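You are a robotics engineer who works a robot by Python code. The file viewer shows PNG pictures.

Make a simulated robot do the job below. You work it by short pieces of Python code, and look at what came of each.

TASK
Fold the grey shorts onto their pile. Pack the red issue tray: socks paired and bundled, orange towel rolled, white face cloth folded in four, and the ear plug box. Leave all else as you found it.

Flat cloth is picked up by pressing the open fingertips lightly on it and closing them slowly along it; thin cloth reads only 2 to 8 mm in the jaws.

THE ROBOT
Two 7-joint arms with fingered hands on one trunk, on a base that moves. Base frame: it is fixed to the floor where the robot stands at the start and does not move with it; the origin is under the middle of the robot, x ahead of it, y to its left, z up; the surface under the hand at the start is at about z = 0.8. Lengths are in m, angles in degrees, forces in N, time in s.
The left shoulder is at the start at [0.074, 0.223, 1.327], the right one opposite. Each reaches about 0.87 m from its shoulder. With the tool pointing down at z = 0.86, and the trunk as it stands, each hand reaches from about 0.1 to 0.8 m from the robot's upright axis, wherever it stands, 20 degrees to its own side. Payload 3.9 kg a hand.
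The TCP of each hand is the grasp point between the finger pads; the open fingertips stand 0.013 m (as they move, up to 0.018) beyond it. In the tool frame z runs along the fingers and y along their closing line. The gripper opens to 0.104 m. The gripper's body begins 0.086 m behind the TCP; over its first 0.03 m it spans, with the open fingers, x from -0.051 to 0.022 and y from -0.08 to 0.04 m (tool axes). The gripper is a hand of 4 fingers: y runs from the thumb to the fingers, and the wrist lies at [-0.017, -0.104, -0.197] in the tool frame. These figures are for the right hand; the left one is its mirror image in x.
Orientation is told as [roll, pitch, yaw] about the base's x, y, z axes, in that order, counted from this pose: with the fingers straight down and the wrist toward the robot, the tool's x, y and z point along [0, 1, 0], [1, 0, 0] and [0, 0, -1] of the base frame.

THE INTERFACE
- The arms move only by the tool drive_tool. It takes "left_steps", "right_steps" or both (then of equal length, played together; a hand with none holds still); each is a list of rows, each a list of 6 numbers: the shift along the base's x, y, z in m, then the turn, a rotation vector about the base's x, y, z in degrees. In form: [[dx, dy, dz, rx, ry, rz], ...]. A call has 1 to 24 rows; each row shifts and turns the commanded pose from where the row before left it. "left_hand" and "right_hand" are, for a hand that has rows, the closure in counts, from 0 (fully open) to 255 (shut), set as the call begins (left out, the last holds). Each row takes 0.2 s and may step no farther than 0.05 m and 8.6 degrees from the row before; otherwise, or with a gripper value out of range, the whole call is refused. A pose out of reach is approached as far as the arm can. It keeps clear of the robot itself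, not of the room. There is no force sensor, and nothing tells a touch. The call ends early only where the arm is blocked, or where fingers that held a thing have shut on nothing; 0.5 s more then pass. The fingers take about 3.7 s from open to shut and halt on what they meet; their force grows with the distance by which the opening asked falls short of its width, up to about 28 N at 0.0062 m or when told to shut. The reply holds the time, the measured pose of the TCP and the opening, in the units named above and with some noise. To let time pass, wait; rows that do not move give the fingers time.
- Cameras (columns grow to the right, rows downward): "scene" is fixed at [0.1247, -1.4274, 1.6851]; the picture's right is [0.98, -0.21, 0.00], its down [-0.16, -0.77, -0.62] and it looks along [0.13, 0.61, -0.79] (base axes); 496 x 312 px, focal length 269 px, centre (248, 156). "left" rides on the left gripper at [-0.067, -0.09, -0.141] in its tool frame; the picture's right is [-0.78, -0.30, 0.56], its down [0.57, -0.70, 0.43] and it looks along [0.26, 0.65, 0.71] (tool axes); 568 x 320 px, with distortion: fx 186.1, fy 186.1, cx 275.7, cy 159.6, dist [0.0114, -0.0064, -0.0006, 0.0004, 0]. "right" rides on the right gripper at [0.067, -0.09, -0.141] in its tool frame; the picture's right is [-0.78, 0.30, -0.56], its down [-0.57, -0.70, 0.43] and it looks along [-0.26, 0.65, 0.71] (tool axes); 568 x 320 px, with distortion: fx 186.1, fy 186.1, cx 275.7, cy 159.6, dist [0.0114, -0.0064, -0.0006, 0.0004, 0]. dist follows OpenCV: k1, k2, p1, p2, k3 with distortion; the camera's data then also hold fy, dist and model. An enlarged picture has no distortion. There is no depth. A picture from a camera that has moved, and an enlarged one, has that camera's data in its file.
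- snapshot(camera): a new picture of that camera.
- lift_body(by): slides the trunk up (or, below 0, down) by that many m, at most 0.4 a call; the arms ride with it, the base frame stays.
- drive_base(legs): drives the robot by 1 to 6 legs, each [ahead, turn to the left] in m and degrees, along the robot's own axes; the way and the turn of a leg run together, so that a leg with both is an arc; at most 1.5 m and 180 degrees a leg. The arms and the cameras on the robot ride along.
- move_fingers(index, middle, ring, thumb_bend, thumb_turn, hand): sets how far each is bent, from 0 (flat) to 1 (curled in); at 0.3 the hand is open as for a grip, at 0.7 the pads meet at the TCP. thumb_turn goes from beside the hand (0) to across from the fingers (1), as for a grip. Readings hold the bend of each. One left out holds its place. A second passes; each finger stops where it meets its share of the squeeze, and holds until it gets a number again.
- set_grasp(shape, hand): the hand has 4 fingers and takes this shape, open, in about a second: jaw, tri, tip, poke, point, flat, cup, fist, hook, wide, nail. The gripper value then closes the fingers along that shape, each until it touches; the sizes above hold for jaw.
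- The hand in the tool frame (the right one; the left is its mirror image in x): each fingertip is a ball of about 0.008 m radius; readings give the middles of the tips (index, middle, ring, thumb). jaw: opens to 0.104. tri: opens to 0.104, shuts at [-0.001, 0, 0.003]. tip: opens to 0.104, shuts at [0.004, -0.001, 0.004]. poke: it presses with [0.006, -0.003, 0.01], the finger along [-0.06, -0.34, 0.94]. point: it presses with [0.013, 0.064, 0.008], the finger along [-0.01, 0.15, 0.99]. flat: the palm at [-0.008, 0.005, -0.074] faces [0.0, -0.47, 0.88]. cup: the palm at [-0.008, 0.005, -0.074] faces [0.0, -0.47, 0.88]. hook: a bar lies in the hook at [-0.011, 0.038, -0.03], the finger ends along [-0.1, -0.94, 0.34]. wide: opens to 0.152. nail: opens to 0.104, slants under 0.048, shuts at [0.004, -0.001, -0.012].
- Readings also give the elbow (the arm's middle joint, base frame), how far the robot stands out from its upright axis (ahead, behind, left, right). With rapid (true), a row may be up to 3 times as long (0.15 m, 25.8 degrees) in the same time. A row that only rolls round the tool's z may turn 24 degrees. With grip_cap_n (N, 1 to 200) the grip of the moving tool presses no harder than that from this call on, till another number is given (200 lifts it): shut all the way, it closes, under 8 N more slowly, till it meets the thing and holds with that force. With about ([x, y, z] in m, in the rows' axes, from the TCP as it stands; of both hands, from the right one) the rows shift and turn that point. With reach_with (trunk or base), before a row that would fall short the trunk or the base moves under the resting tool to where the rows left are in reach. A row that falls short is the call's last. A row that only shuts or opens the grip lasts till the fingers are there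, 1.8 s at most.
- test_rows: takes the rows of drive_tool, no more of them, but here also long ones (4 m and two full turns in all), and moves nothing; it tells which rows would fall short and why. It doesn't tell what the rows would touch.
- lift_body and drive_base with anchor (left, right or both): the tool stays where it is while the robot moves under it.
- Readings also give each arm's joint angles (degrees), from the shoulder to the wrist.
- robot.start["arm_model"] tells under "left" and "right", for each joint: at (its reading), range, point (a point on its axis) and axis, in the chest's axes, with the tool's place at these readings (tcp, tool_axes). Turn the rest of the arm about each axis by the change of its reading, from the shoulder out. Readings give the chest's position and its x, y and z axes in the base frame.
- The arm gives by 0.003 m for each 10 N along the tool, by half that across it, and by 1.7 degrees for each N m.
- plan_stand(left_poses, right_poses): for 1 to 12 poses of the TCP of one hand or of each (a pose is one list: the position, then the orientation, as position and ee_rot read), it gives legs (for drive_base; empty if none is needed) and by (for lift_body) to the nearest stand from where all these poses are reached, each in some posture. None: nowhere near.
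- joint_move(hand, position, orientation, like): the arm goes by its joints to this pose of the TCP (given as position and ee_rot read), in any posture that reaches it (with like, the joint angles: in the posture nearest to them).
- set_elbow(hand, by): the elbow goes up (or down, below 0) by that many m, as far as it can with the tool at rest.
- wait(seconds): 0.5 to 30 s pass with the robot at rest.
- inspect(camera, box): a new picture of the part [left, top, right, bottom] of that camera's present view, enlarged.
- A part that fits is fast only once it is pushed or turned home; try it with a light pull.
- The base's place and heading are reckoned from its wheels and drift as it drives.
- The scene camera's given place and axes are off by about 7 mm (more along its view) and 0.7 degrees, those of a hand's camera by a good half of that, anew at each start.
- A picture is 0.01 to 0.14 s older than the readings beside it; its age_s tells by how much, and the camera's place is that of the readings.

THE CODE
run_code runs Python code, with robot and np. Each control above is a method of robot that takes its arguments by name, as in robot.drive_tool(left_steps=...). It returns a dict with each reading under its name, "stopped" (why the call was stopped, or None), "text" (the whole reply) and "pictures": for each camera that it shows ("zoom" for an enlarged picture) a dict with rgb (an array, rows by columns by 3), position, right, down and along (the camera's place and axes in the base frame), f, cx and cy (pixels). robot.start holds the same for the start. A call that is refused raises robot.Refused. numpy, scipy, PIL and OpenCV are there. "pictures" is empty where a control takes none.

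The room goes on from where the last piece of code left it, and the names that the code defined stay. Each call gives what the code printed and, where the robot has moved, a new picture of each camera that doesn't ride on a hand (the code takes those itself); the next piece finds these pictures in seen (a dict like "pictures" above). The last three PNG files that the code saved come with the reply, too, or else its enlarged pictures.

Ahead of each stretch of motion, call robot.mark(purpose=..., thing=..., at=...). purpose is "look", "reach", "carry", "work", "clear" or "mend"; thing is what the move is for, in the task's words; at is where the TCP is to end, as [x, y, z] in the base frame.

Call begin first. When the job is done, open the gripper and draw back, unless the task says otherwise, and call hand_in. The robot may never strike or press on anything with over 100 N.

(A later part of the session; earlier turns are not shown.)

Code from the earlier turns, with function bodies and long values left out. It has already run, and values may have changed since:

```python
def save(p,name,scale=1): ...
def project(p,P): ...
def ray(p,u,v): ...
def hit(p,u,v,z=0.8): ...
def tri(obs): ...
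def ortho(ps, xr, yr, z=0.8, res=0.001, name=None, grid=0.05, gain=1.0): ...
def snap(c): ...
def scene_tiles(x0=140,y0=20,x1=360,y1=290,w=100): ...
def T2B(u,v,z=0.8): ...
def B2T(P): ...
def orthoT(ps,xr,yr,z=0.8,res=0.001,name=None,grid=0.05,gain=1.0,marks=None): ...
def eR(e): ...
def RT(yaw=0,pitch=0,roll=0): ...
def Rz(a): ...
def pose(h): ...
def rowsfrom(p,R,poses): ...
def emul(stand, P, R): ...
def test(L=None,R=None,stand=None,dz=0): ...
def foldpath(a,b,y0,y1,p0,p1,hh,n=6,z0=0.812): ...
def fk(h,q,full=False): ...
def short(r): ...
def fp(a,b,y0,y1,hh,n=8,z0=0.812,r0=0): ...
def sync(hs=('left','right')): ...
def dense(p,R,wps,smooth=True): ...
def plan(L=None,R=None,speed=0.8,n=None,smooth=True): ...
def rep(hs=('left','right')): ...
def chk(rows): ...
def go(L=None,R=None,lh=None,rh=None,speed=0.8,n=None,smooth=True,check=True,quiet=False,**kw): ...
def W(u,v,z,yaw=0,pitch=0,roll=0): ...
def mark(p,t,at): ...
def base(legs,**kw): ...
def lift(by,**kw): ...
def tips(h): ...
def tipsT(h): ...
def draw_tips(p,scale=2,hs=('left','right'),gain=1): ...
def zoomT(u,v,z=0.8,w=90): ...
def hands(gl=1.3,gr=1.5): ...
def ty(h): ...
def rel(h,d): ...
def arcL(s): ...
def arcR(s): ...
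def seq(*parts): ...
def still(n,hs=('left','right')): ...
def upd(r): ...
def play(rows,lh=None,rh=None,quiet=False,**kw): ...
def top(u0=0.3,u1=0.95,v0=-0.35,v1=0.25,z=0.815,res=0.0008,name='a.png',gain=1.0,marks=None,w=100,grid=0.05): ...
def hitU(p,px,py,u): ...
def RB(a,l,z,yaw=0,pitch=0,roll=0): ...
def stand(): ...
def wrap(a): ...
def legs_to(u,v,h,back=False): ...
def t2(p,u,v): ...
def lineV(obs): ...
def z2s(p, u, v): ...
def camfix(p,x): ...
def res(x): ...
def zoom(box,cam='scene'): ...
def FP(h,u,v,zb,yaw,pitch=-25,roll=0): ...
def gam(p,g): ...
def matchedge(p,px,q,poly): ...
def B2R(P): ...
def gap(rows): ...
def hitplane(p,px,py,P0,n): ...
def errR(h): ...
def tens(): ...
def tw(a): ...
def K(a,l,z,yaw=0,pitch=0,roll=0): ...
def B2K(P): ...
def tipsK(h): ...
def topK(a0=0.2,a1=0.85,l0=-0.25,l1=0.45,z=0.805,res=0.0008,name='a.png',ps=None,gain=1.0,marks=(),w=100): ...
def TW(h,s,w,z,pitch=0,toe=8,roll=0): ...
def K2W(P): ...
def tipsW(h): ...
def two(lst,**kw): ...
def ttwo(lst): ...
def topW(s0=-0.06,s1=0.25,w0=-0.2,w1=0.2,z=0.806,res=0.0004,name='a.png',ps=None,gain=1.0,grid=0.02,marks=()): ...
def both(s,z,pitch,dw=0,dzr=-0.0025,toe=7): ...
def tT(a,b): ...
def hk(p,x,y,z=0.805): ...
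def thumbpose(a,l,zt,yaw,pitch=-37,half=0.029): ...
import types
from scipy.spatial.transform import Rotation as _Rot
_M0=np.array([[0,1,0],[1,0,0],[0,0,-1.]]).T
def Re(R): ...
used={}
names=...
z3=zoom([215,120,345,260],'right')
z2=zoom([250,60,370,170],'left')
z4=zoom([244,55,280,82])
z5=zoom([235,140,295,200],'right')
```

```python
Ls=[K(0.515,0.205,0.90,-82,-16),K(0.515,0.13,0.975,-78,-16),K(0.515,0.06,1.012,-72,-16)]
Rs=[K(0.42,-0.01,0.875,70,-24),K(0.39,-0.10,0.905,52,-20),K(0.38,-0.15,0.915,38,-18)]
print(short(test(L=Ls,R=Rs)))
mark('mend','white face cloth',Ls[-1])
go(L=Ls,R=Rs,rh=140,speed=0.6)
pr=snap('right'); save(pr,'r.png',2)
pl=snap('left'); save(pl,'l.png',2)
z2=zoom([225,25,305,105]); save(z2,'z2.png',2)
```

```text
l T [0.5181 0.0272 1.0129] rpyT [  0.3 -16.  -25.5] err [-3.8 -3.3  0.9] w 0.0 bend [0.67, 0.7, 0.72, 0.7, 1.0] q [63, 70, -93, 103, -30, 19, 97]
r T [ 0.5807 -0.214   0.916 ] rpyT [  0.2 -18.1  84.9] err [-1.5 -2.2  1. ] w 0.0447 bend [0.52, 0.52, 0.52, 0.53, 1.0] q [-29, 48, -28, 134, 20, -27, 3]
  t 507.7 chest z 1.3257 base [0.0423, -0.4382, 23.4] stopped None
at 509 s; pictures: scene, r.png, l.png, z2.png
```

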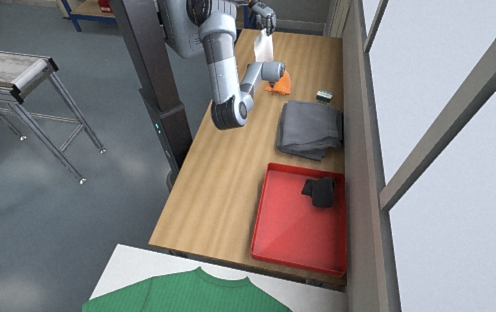

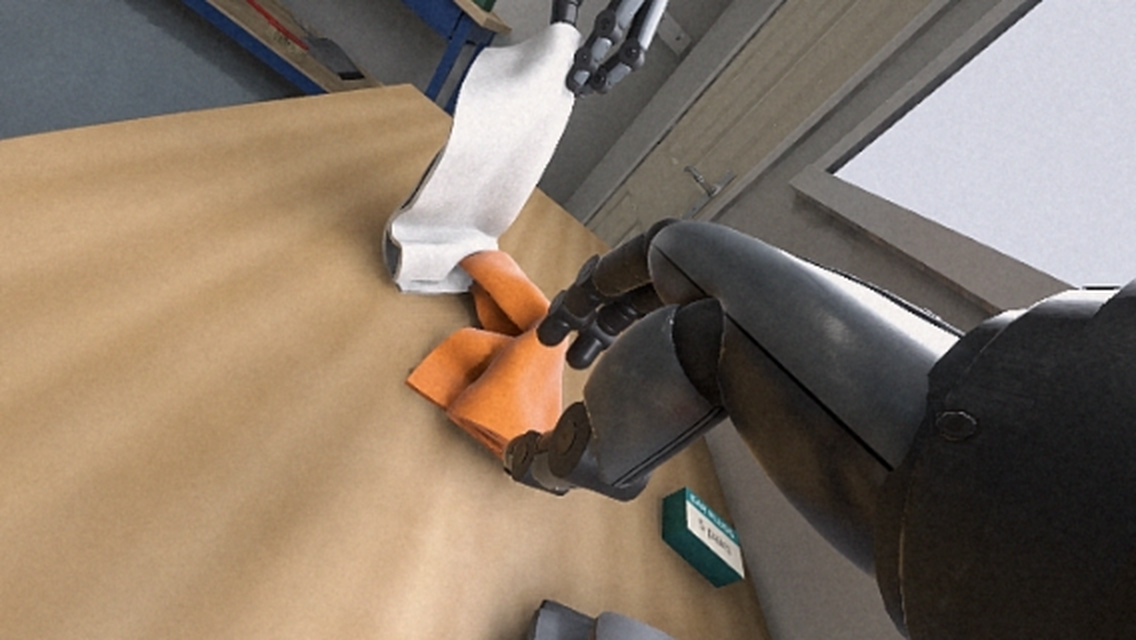

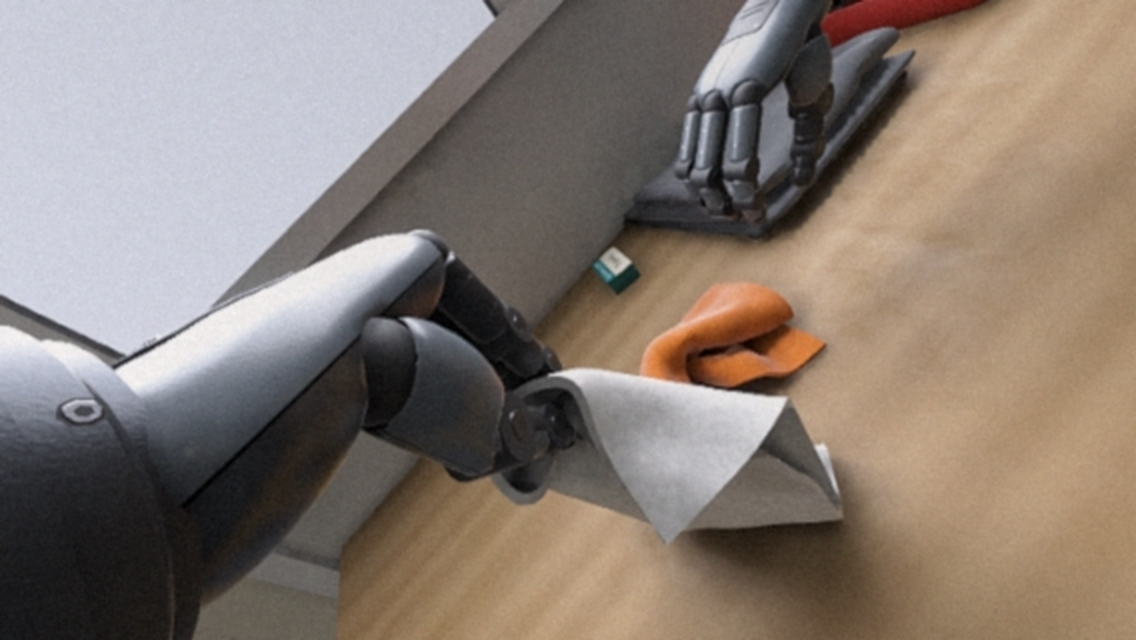

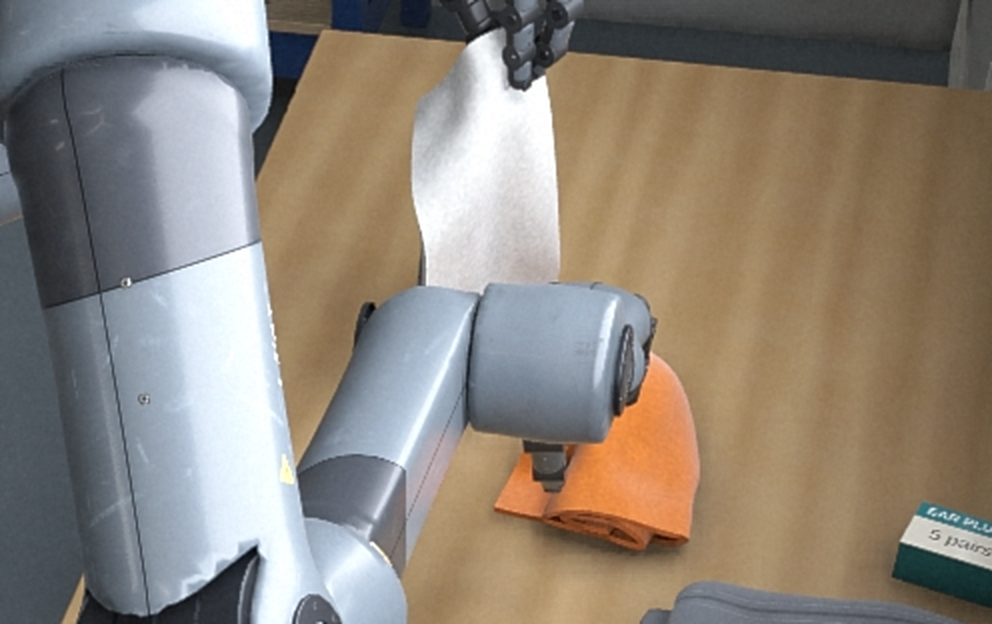

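```python
z1=zoom([165,85,285,165],'right'); save(z1,'z1.png',2)
z2=zoom([235,160,445,290],'left'); save(z2,'z2.png',2)
z3=zoom([180,0,330,110],'right'); save(z3,'z3.png',2)
```

```text
at 509 s; pictures: z1.png, z2.png, z3.png
```

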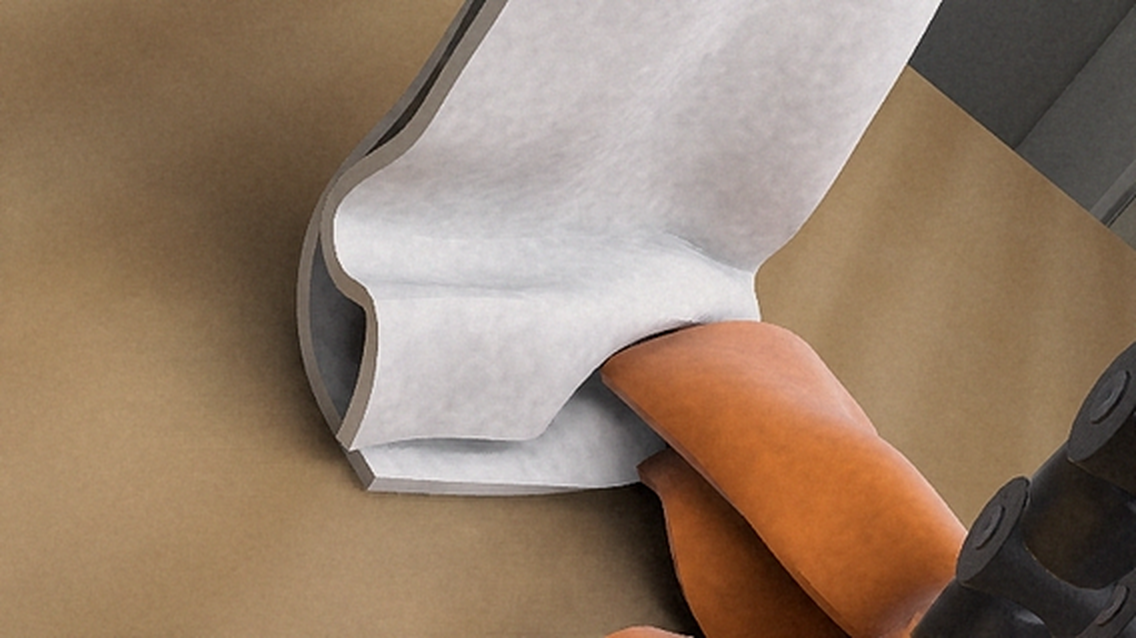

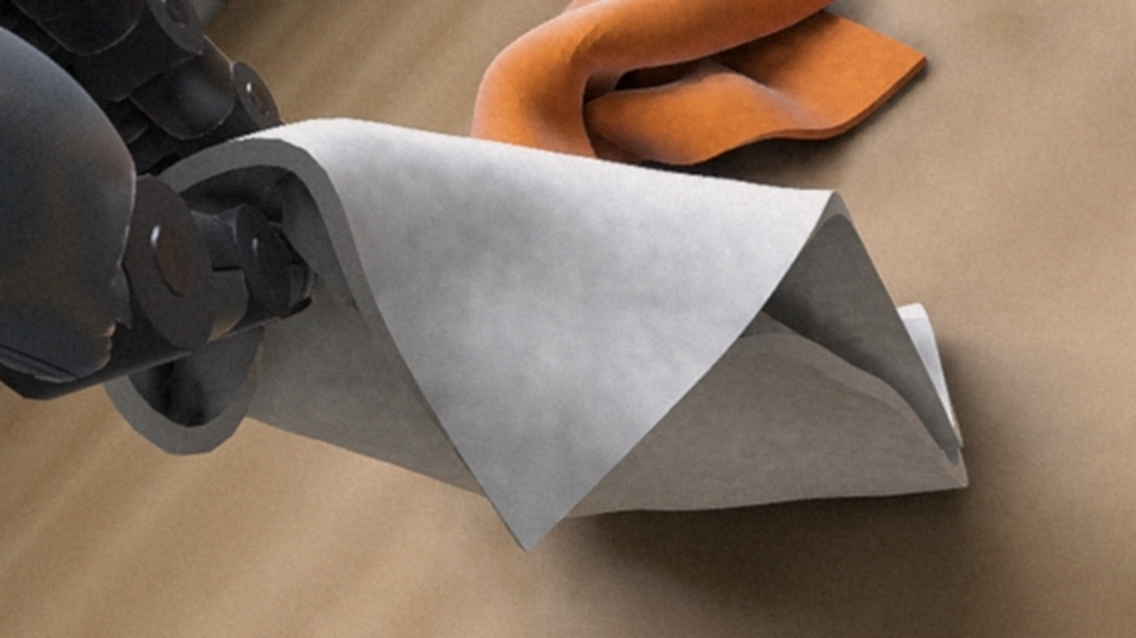

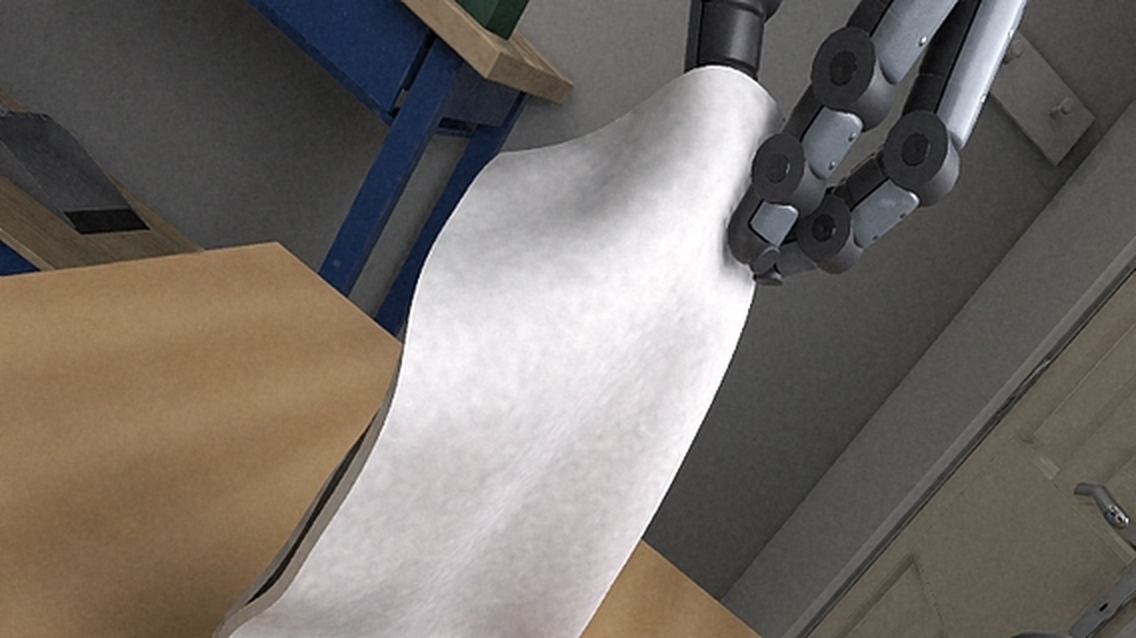

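```python
Ls=[K(0.515,0.13,0.965,-78,-14),K(0.515,0.188,0.893,-82,-12)]
mark('work','white face cloth',K(0.515,0.05,0.845))
go(L=Ls,speed=0.5,quiet=True)
z1=zoom([150,60,300,170],'right'); save(z1,'z1.png',2)
Ls=[K(0.515,0.145,0.908,-82,-3),K(0.515,0.095,0.897,-82,8)]
print(short(test(L=Ls+[K(0.515,0.05,0.85,-82,20)])))
go(L=Ls,speed=0.4)
pl=snap('left'); save(pl,'l.png',2)
z3=zoom([150,60,300,170],'right'); save(z3,'z3.png',2)
```

```text
l T [0.4935 0.0512 0.898 ] rpyT [  0.6   8.2 -35.3] err [-2.9 -3.3  1. ] w 0.0 bend [0.68, 0.71, 0.72, 0.7, 1.0] q [77, 52, -114, 84, -45, 27, 110]
  t 512.7 chest z 1.3246 base [0.0423, -0.4382, 23.4] stopped None
at 514 s; pictures: scene, z1.png, l.png, z3.png
```

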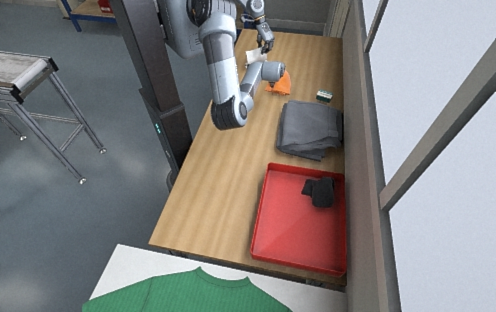

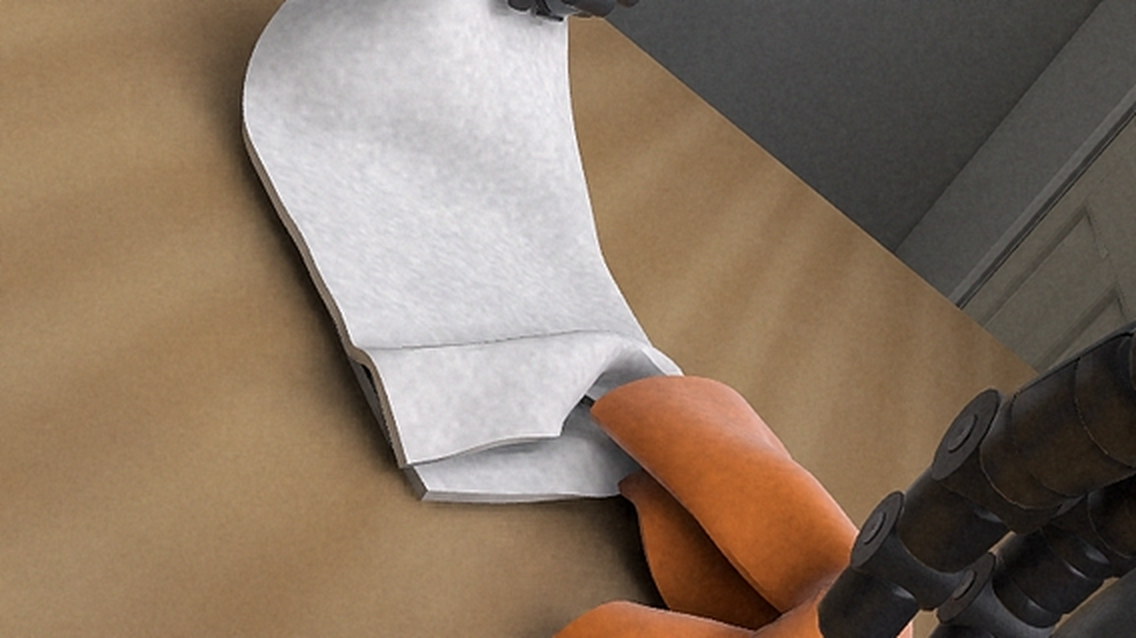

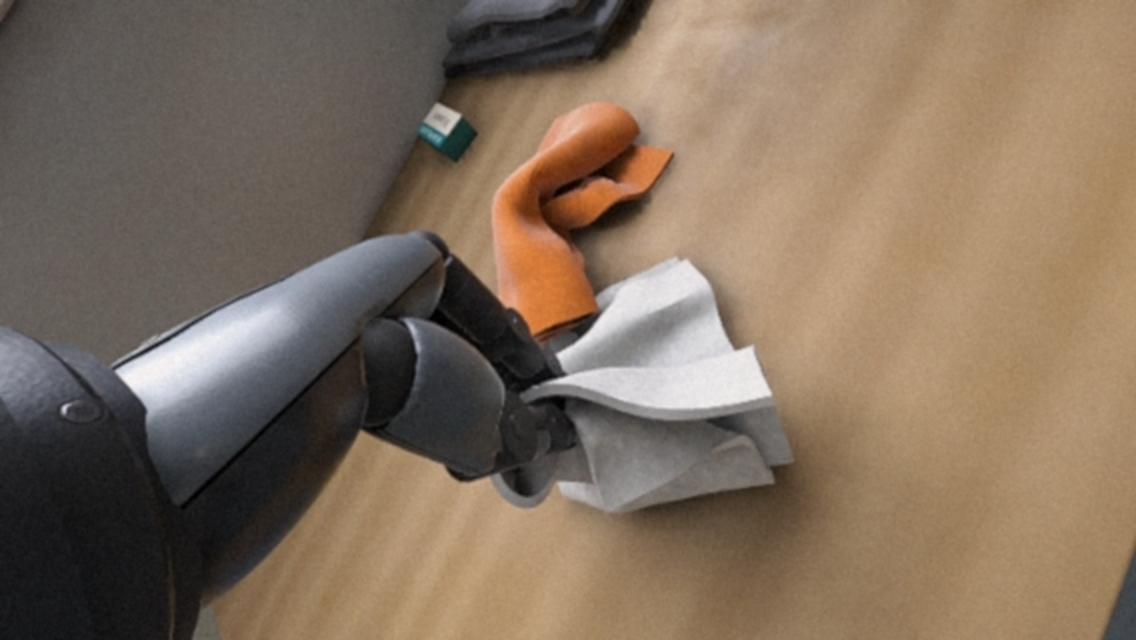

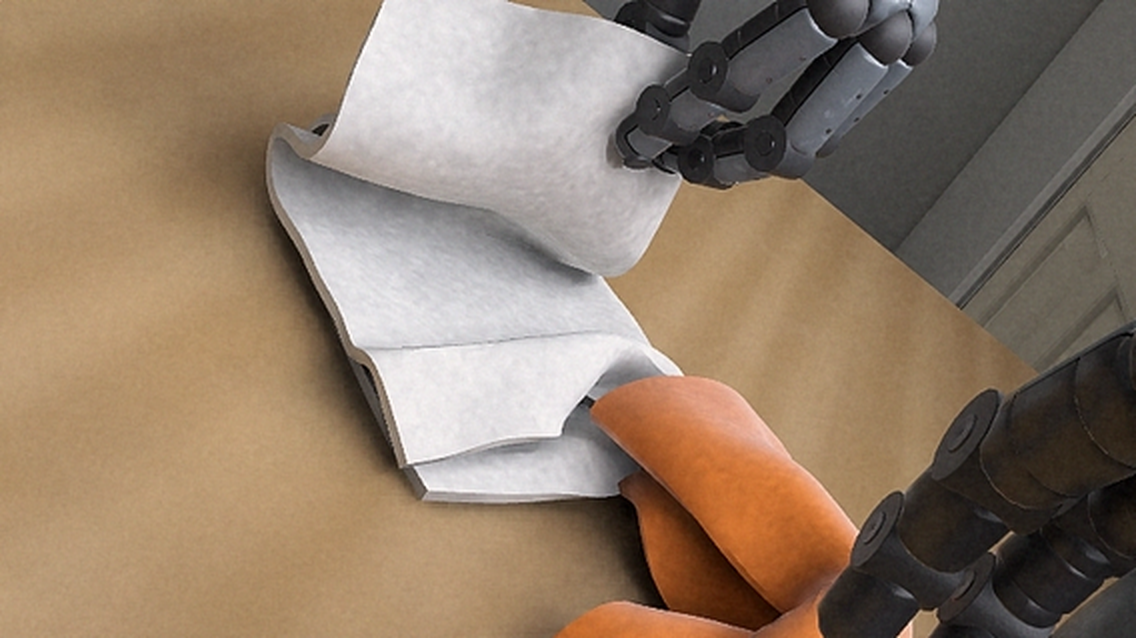

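```python
Ls=[K(0.515,0.058,0.880,-82,18),K(0.515,0.038,0.860,-82,26)]
print(short(test(L=Ls+[K(0.515,0.04,0.84,-82,30)])))
go(L=Ls,speed=0.35)
pl=snap('left'); save(pl,'l.png',2)
z3=zoom([150,60,300,170],'right'); save(z3,'z3.png',2)
z2=zoom([230,35,295,85]); save(z2,'z2.png',2)
```

```text
l T [0.5354 0.0118 0.8615] rpyT [ -0.1  26.2 -35.6] err [-2.5 -3.6  1.5] w 0.0 bend [0.69, 0.71, 0.72, 0.7, 1.0] q [88, 26, -128, 69, -48, 32, 133]
  t 515.7 chest z 1.3246 base [0.0423, -0.4382, 23.4] stopped None
at 516 s; pictures: scene, l.png, z3.png, z2.png
```

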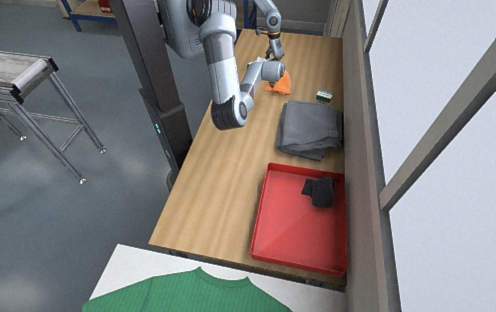

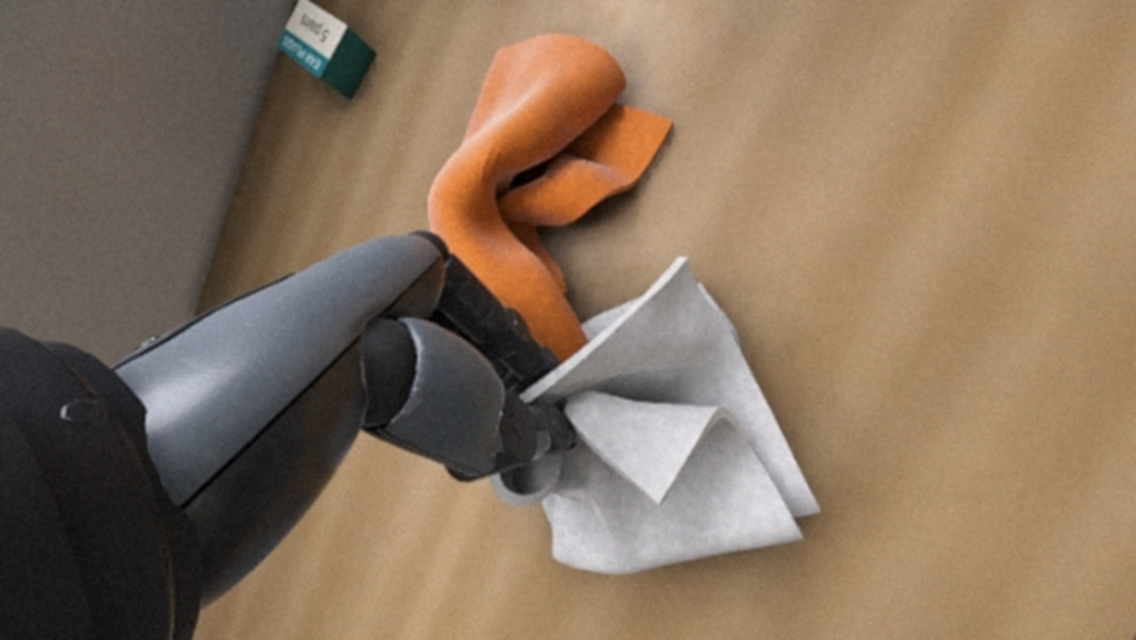

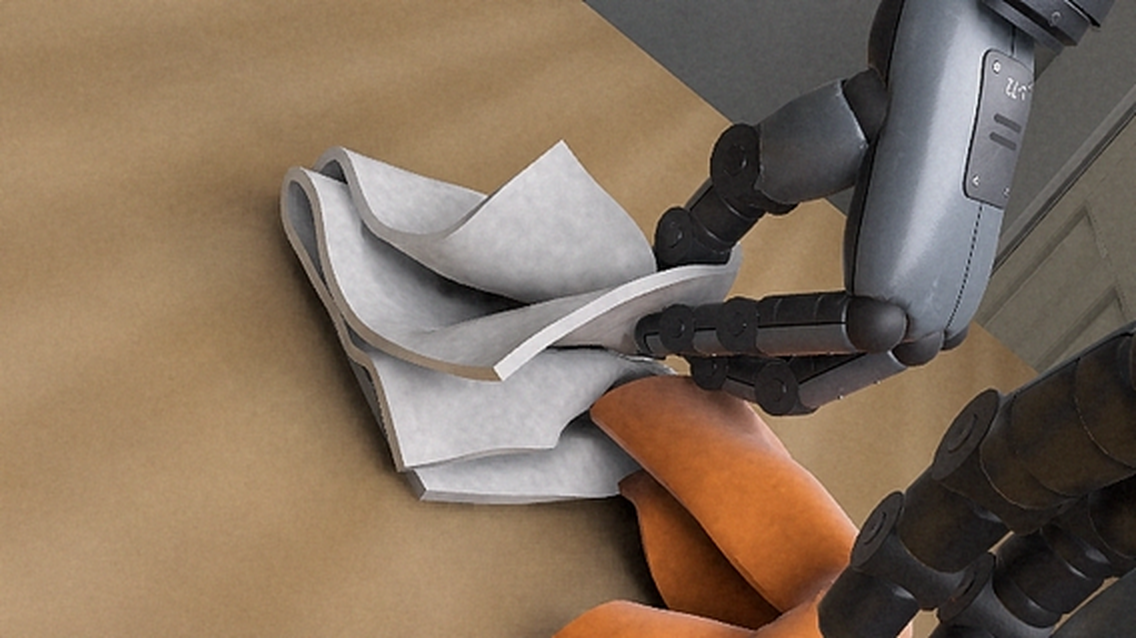

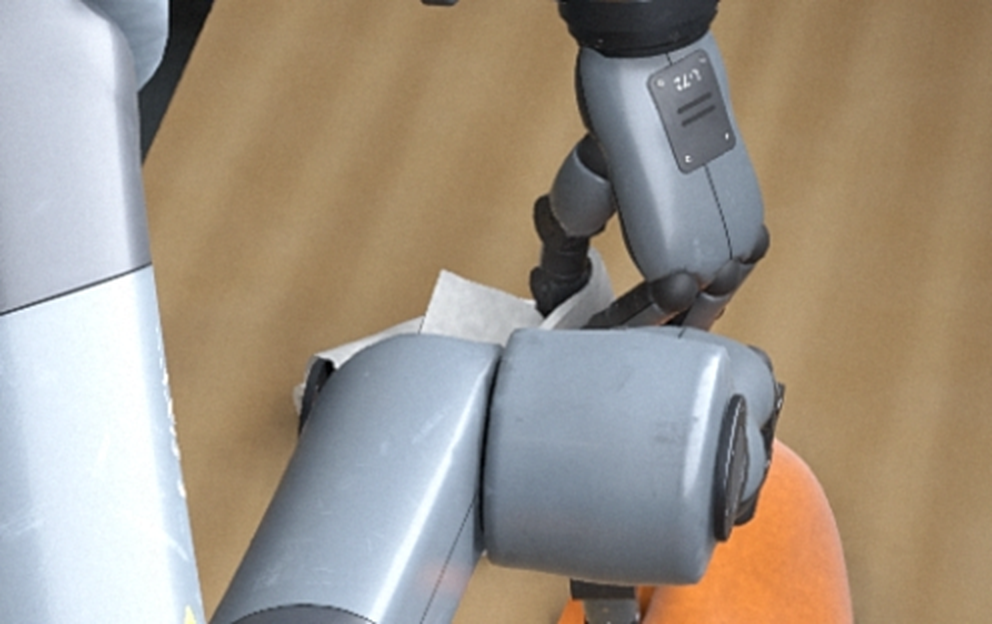

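```python
for nm,a,b in [('A',(660,503),(562,141)),('B',(683,258),(501,376)),('fold_in',(820,512),(295,170)),('fold_out',(803,538),(338,149)),('Abend',(722,408),(425,238))]:
    r=tri([t2(pl,*a),t2(z3,*b)]); print(nm,np.round(B2K(r[0]),4),np.round(r[1],4))
print('D',np.round(B2K(hit(z3,423/2,500/2,0.806)),4),'C',np.round(B2K(hit(z3,402/2,468/2,0.811)),4))
for x,y in [(555,560),(620,572),(700,558)]:
    print(np.round(B2K(hit(pl,x/2,y/2,0.822)),4))
print(np.round(tipsK('left'),4))
z1=zoom([255,115,425,300],'left'); save(z1,'z1.png',2)
```

```text
A [0.4785 0.0927 0.8838] [0.0018 0.0018]
B [0.4281 0.0101 0.8542] [0.0021 0.0021]
fold_in [0.4297 0.1352 0.8227] [0.0012 0.0012]
fold_out [0.4416 0.1387 0.8324] [0.0009 0.0009]
Abend [0.4426 0.0776 0.8454] [0.0042 0.0042]
D [0.424  0.0082 0.806 ] C [0.4186 0.0161 0.811 ]
[0.5656 0.121  0.822 ]
[0.5318 0.1358 0.822 ]
[0.4894 0.1396 0.822 ]
[[0.5035 0.0345 0.856 ]
 [0.5216 0.0374 0.8554]
 [0.5386 0.0409 0.8616]
 [0.5101 0.0524 0.8648]]
at 516 s; pictures: z1.png
```

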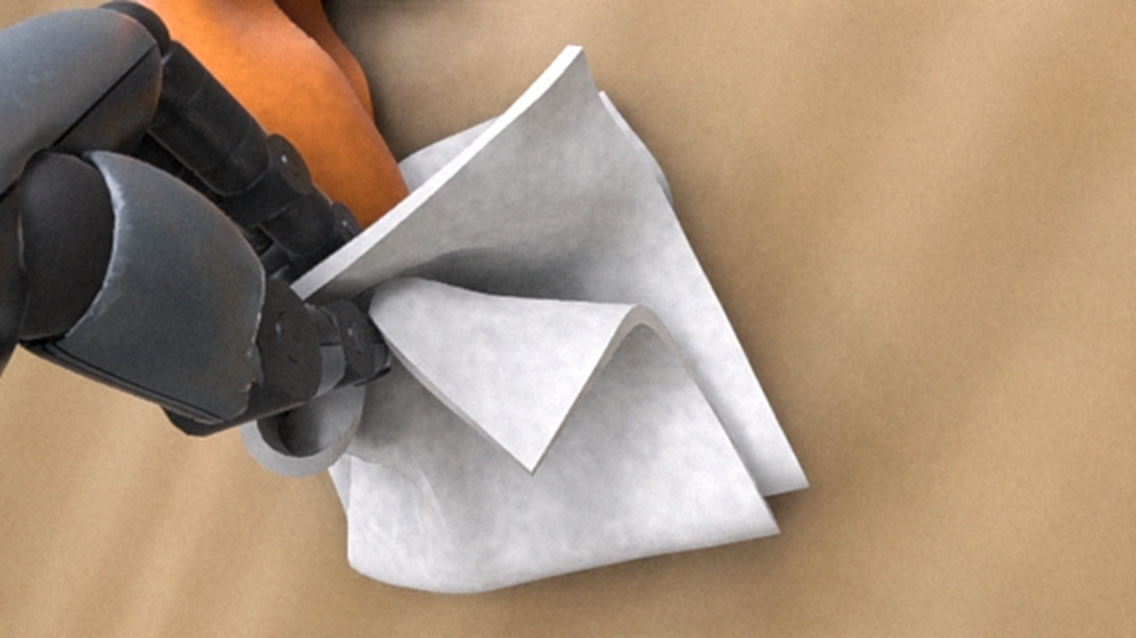

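```python
Rs1=[K(0.36,-0.02,0.92,30,-24),K(0.395,0.135,0.90,26,-28),K(0.445,0.146,0.858,24,-28)]
Rs2=[K(0.436,0.092,0.853,24,-26),K(0.428,0.048,0.846,24,-24)]
print(short(test(R=Rs1+Rs2)))
mark('reach','white face cloth',Rs1[-1])
go(R=Rs1,rh=255,speed=0.8)
print(np.round(tipsK('right'),4))
pl=snap('left'); save(pl,'l.png',2)
pr=snap('right'); save(pr,'r.png',2)
```

```text
r T [0.4101 0.036  0.8589] rpyT [  0.  -28.1  70.9] err [-1.2 -2.6  0.9] w 0.0 bend [0.7, 0.71, 0.71, 0.7, 1.0] q [8, 10, -68, 82, -57, -42, 84]
  t 519.7 chest z 1.3254 base [0.0423, -0.4382, 23.4] stopped None
[[0.4456 0.1547 0.8586]
 [0.4517 0.1376 0.8574]
 [0.4578 0.1199 0.8593]
 [0.4396 0.1437 0.8546]]
at 520 s; pictures: scene, l.png, r.png
```

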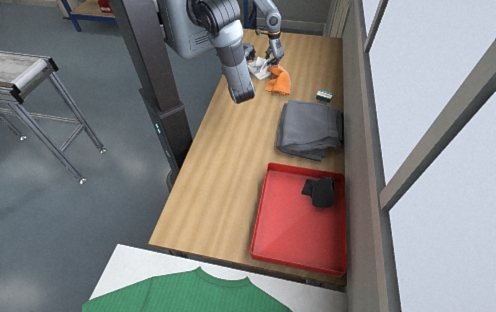

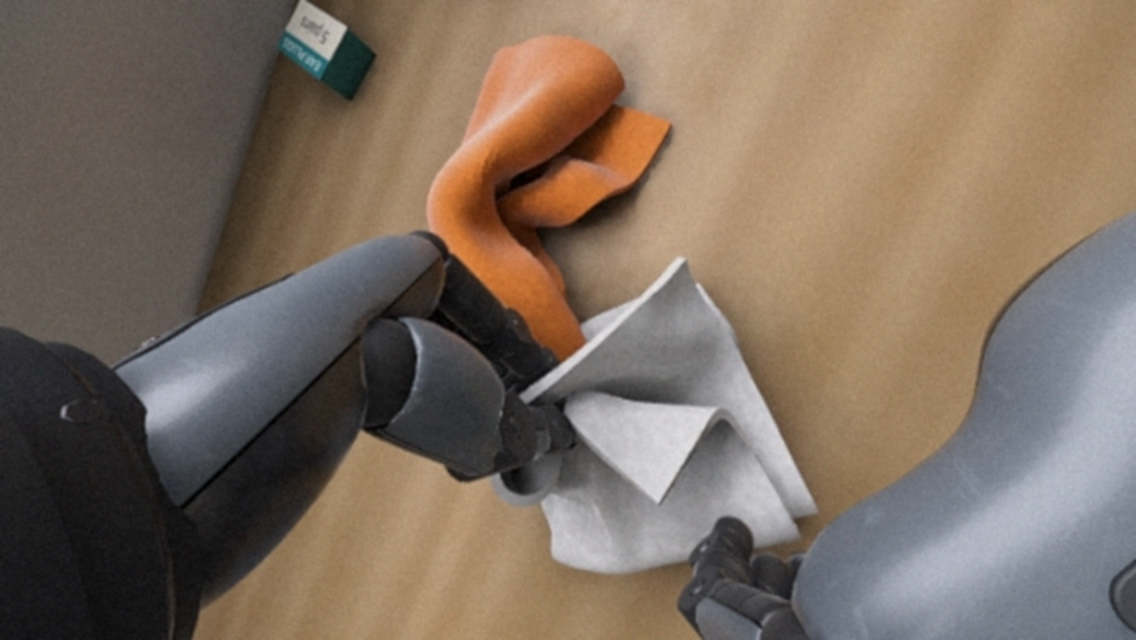

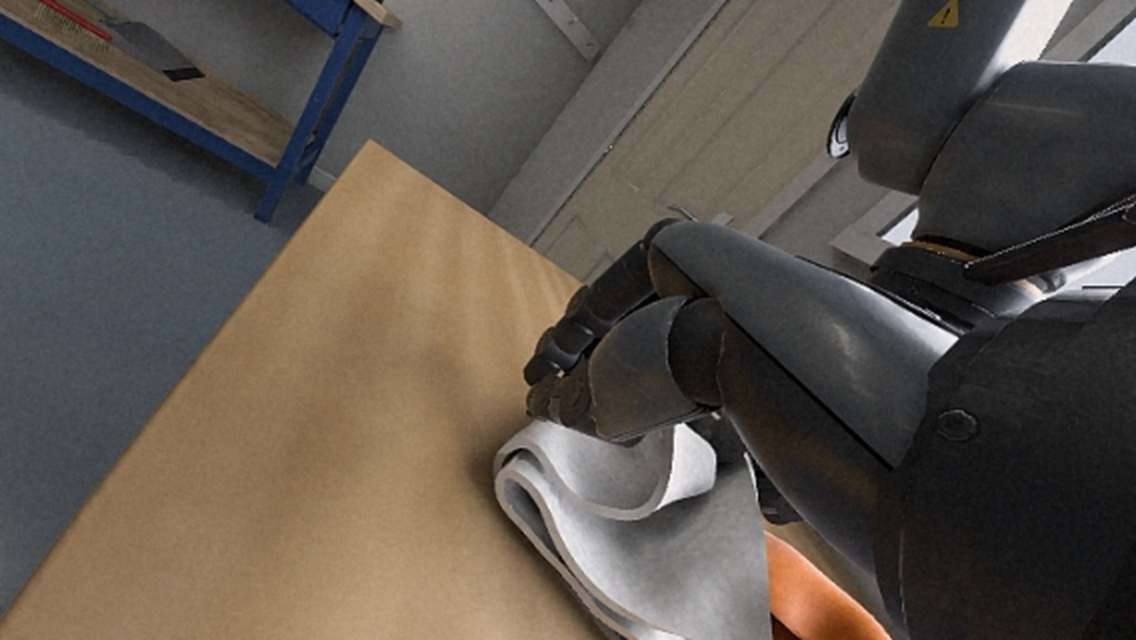

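```python
Rs2=[K(0.440,0.095,0.855,24,-26),K(0.430,0.050,0.847,24,-24)]
Ls2=[K(0.515,0.039,0.855,-82,27),K(0.515,0.040,0.848,-82,28)]
mark('work','white face cloth',Rs2[-1])
go(L=Ls2,R=Rs2,speed=0.3)
pl=snap('left'); save(pl,'l.png',2)
pr=snap('right'); save(pr,'r.png',2)
z2=zoom([230,40,295,90]); save(z2,'z2.png',2)
```

```text
l T [0.5331 0.013  0.849 ] rpyT [  0.3  27.8 -35.4] err [-3.3 -3.8  1. ] w 0.0 bend [0.69, 0.71, 0.72, 0.7, 1.0] q [88, 24, -130, 66, -48, 32, 134]
r T [ 0.4696 -0.0404  0.8483] rpyT [  0.3 -24.   70.9] err [-1.3 -2.2  1.3] w 0.0 bend [0.7, 0.71, 0.72, 0.7, 1.0] q [3, 26, -65, 96, -50, -39, 80]
  t 522.5 chest z 1.3258 base [0.0423, -0.4382, 23.4] stopped None
at 524 s; pictures: scene, l.png, r.png, z2.png
```

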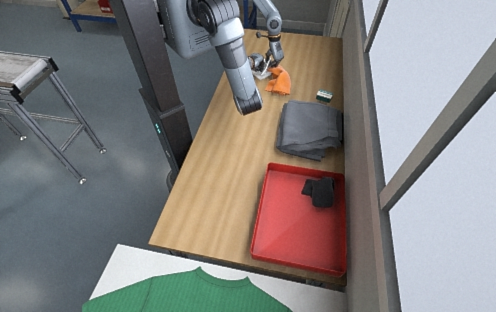

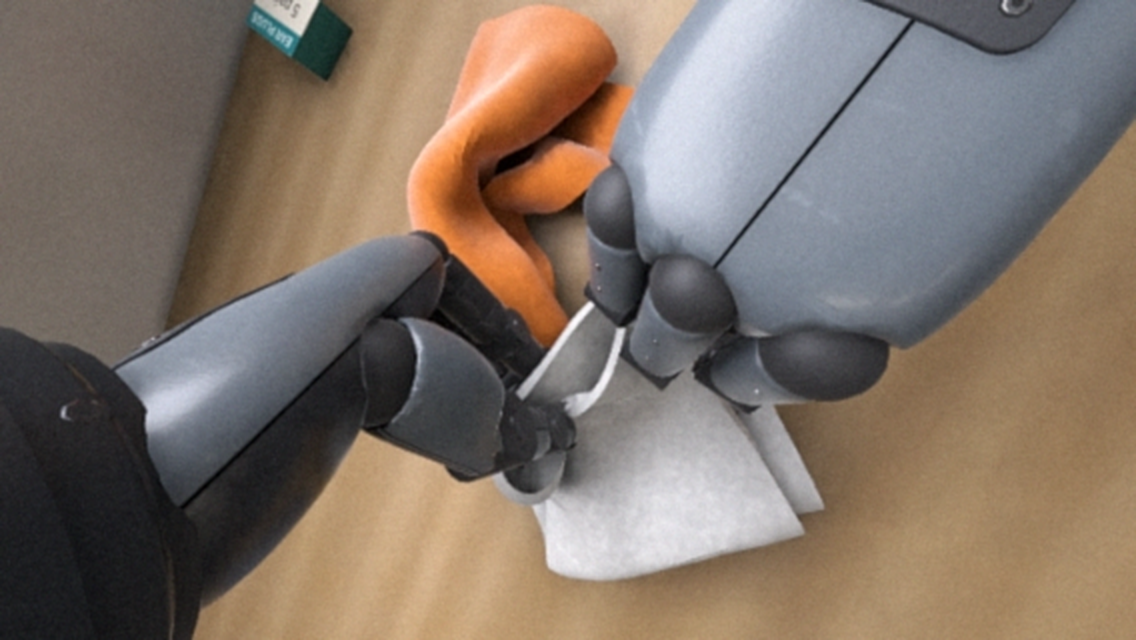

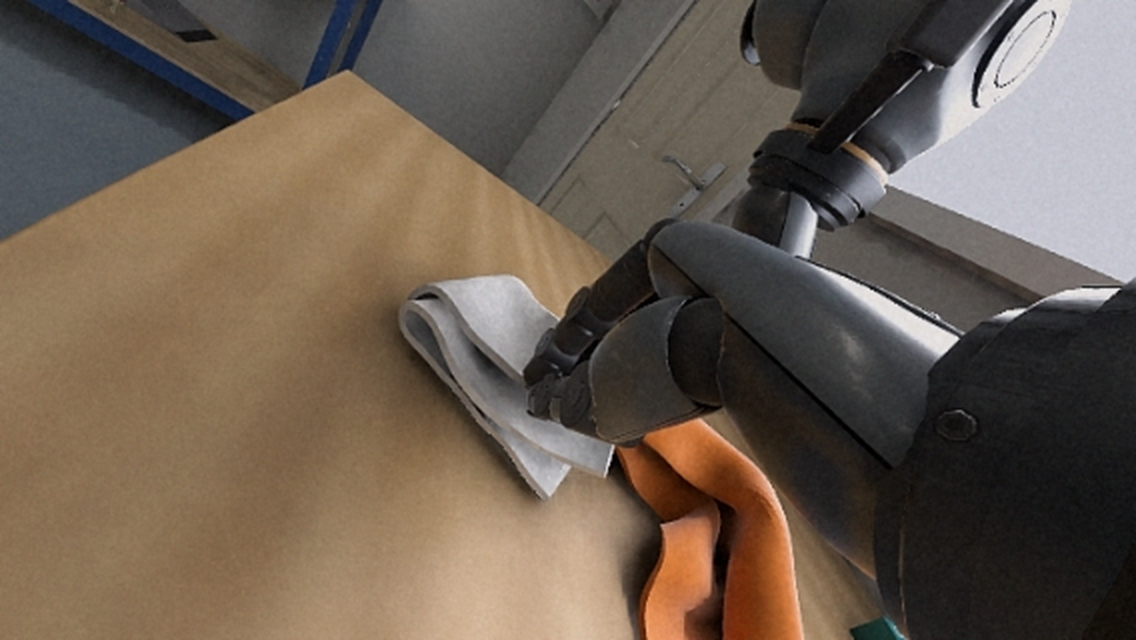

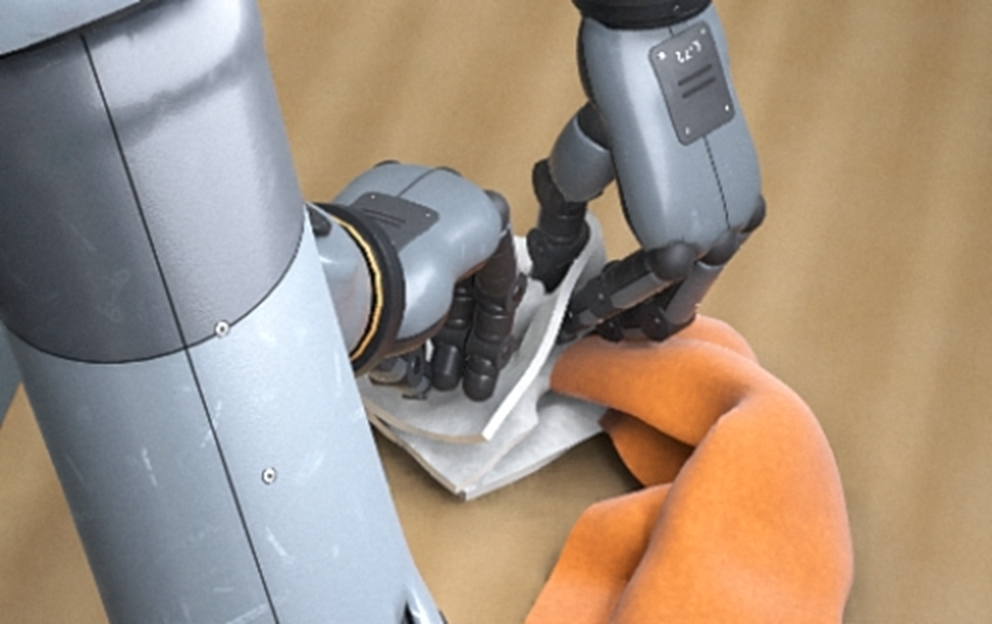

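```python
La=K(0.515,0.052,0.856,-82,26)
mark('clear','white face cloth',K(0.50,0.16,0.93))
go(L=[La],R=[K(0.430,0.042,0.838,24,-24)],lh=160,n=6,quiet=True)
go(L=[K(0.516,0.030,0.885,-82,22),K(0.517,0.035,0.92,-80,12),K(0.52,0.16,0.93,-74,-10)],speed=0.7,quiet=True)
go(R=[K(0.428,0.038,0.865,24,-22),K(0.40,-0.06,0.92,24,-16)],rh=60,speed=0.7)
pl=snap('left'); pr=snap('right'); hands()
topK(0.34,0.66,-0.22,0.22,0.82,res=0.0004,name='a.png',ps=[pl])
z2=zoom([230,45,305,105]); save(z2,'z2.png',2)
```

```text
r T [ 0.5291 -0.1376  0.9214] rpyT [  0.  -16.1  70.9] err [-1.3 -2.2  1.4] w 0.079 bend [0.39, 0.39, 0.39, 0.4, 0.99] q [-1, 51, -61, 127, -26, -47, 66]
  t 529.6 chest z 1.325 base [0.0423, -0.4382, 23.4] stopped None
at 530 s; pictures: scene, h.png, a.png, z2.png
```

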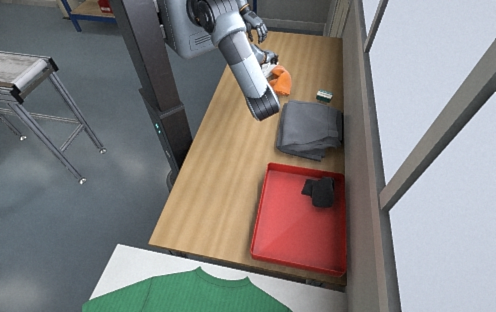

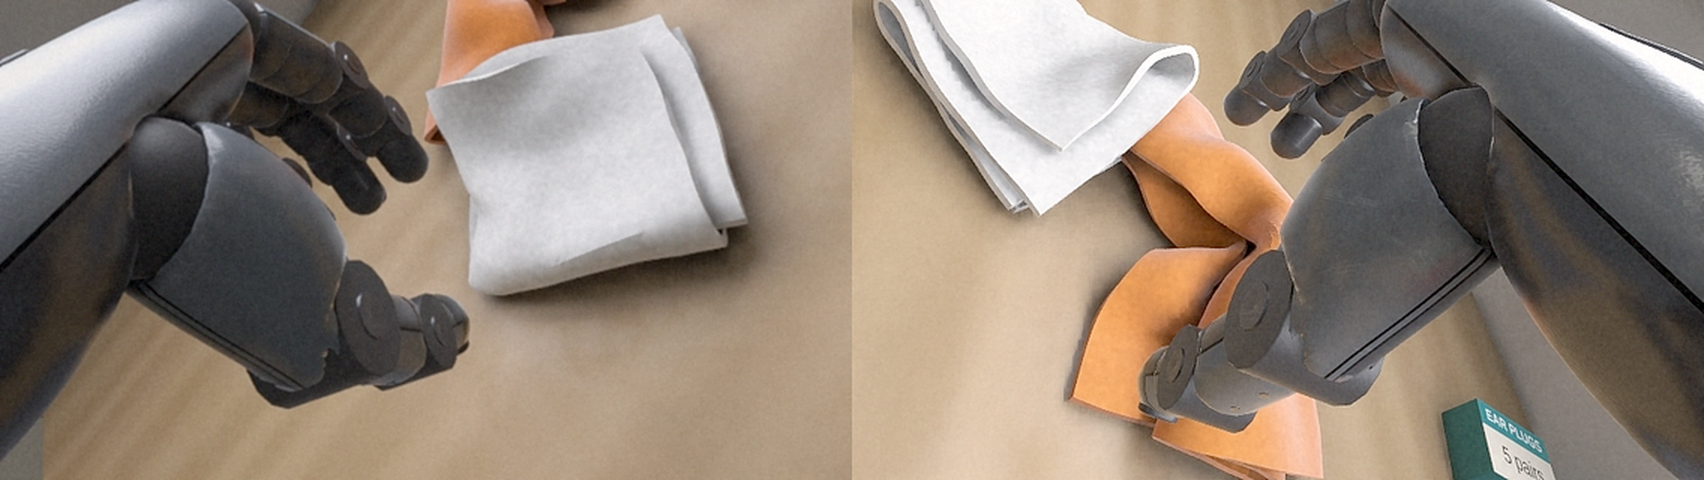

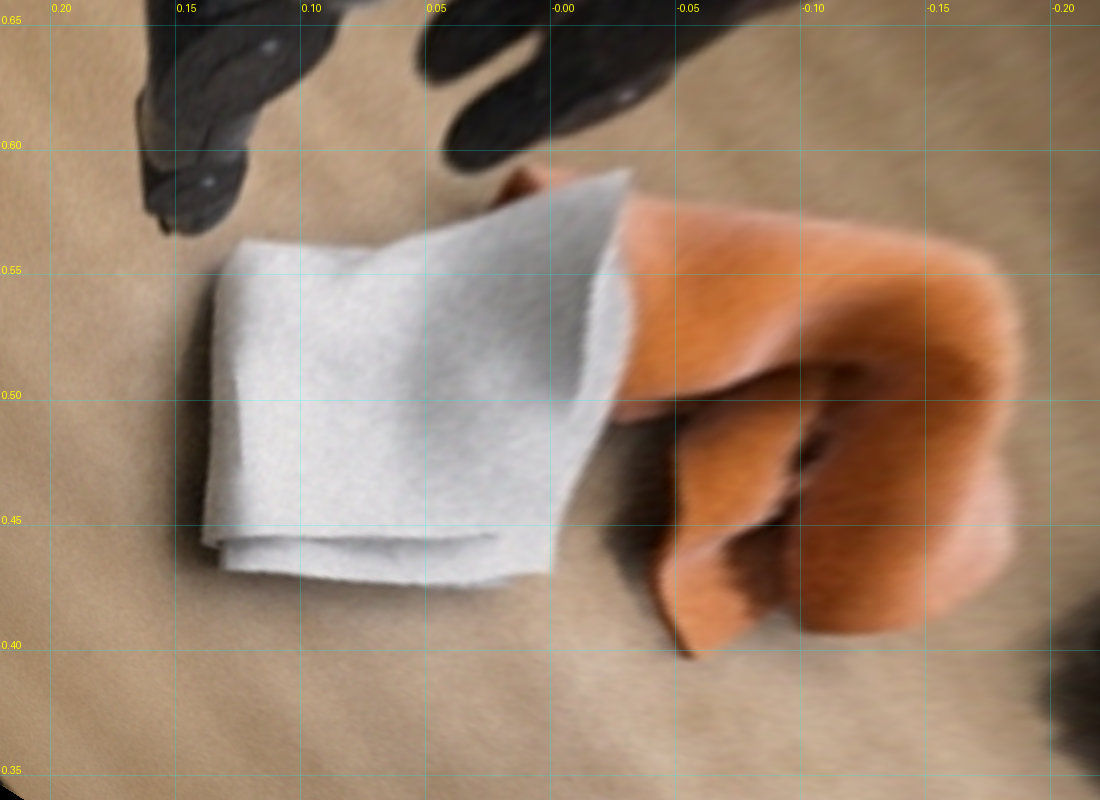

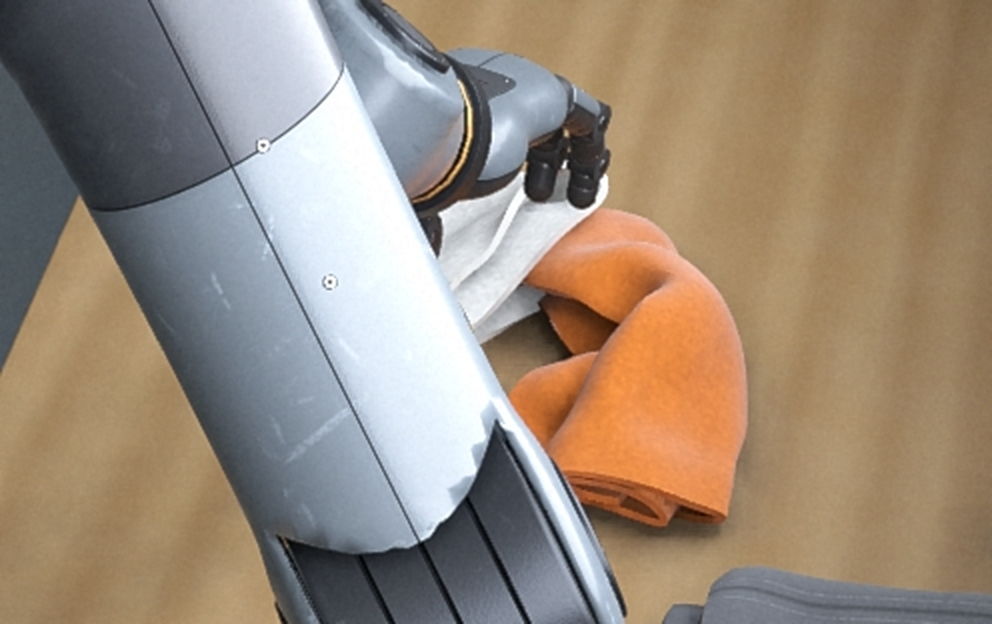

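```python
topK(0.34,0.66,-0.26,0.18,0.83,res=0.0004,name='a.png',ps=[pr],gain=1.2)
topK(0.34,0.66,-0.26,0.18,0.83,res=0.0004,name='b.png')
save(pr,'r.png',2)
```

```text
at 530 s; pictures: a.png, b.png, r.png
```

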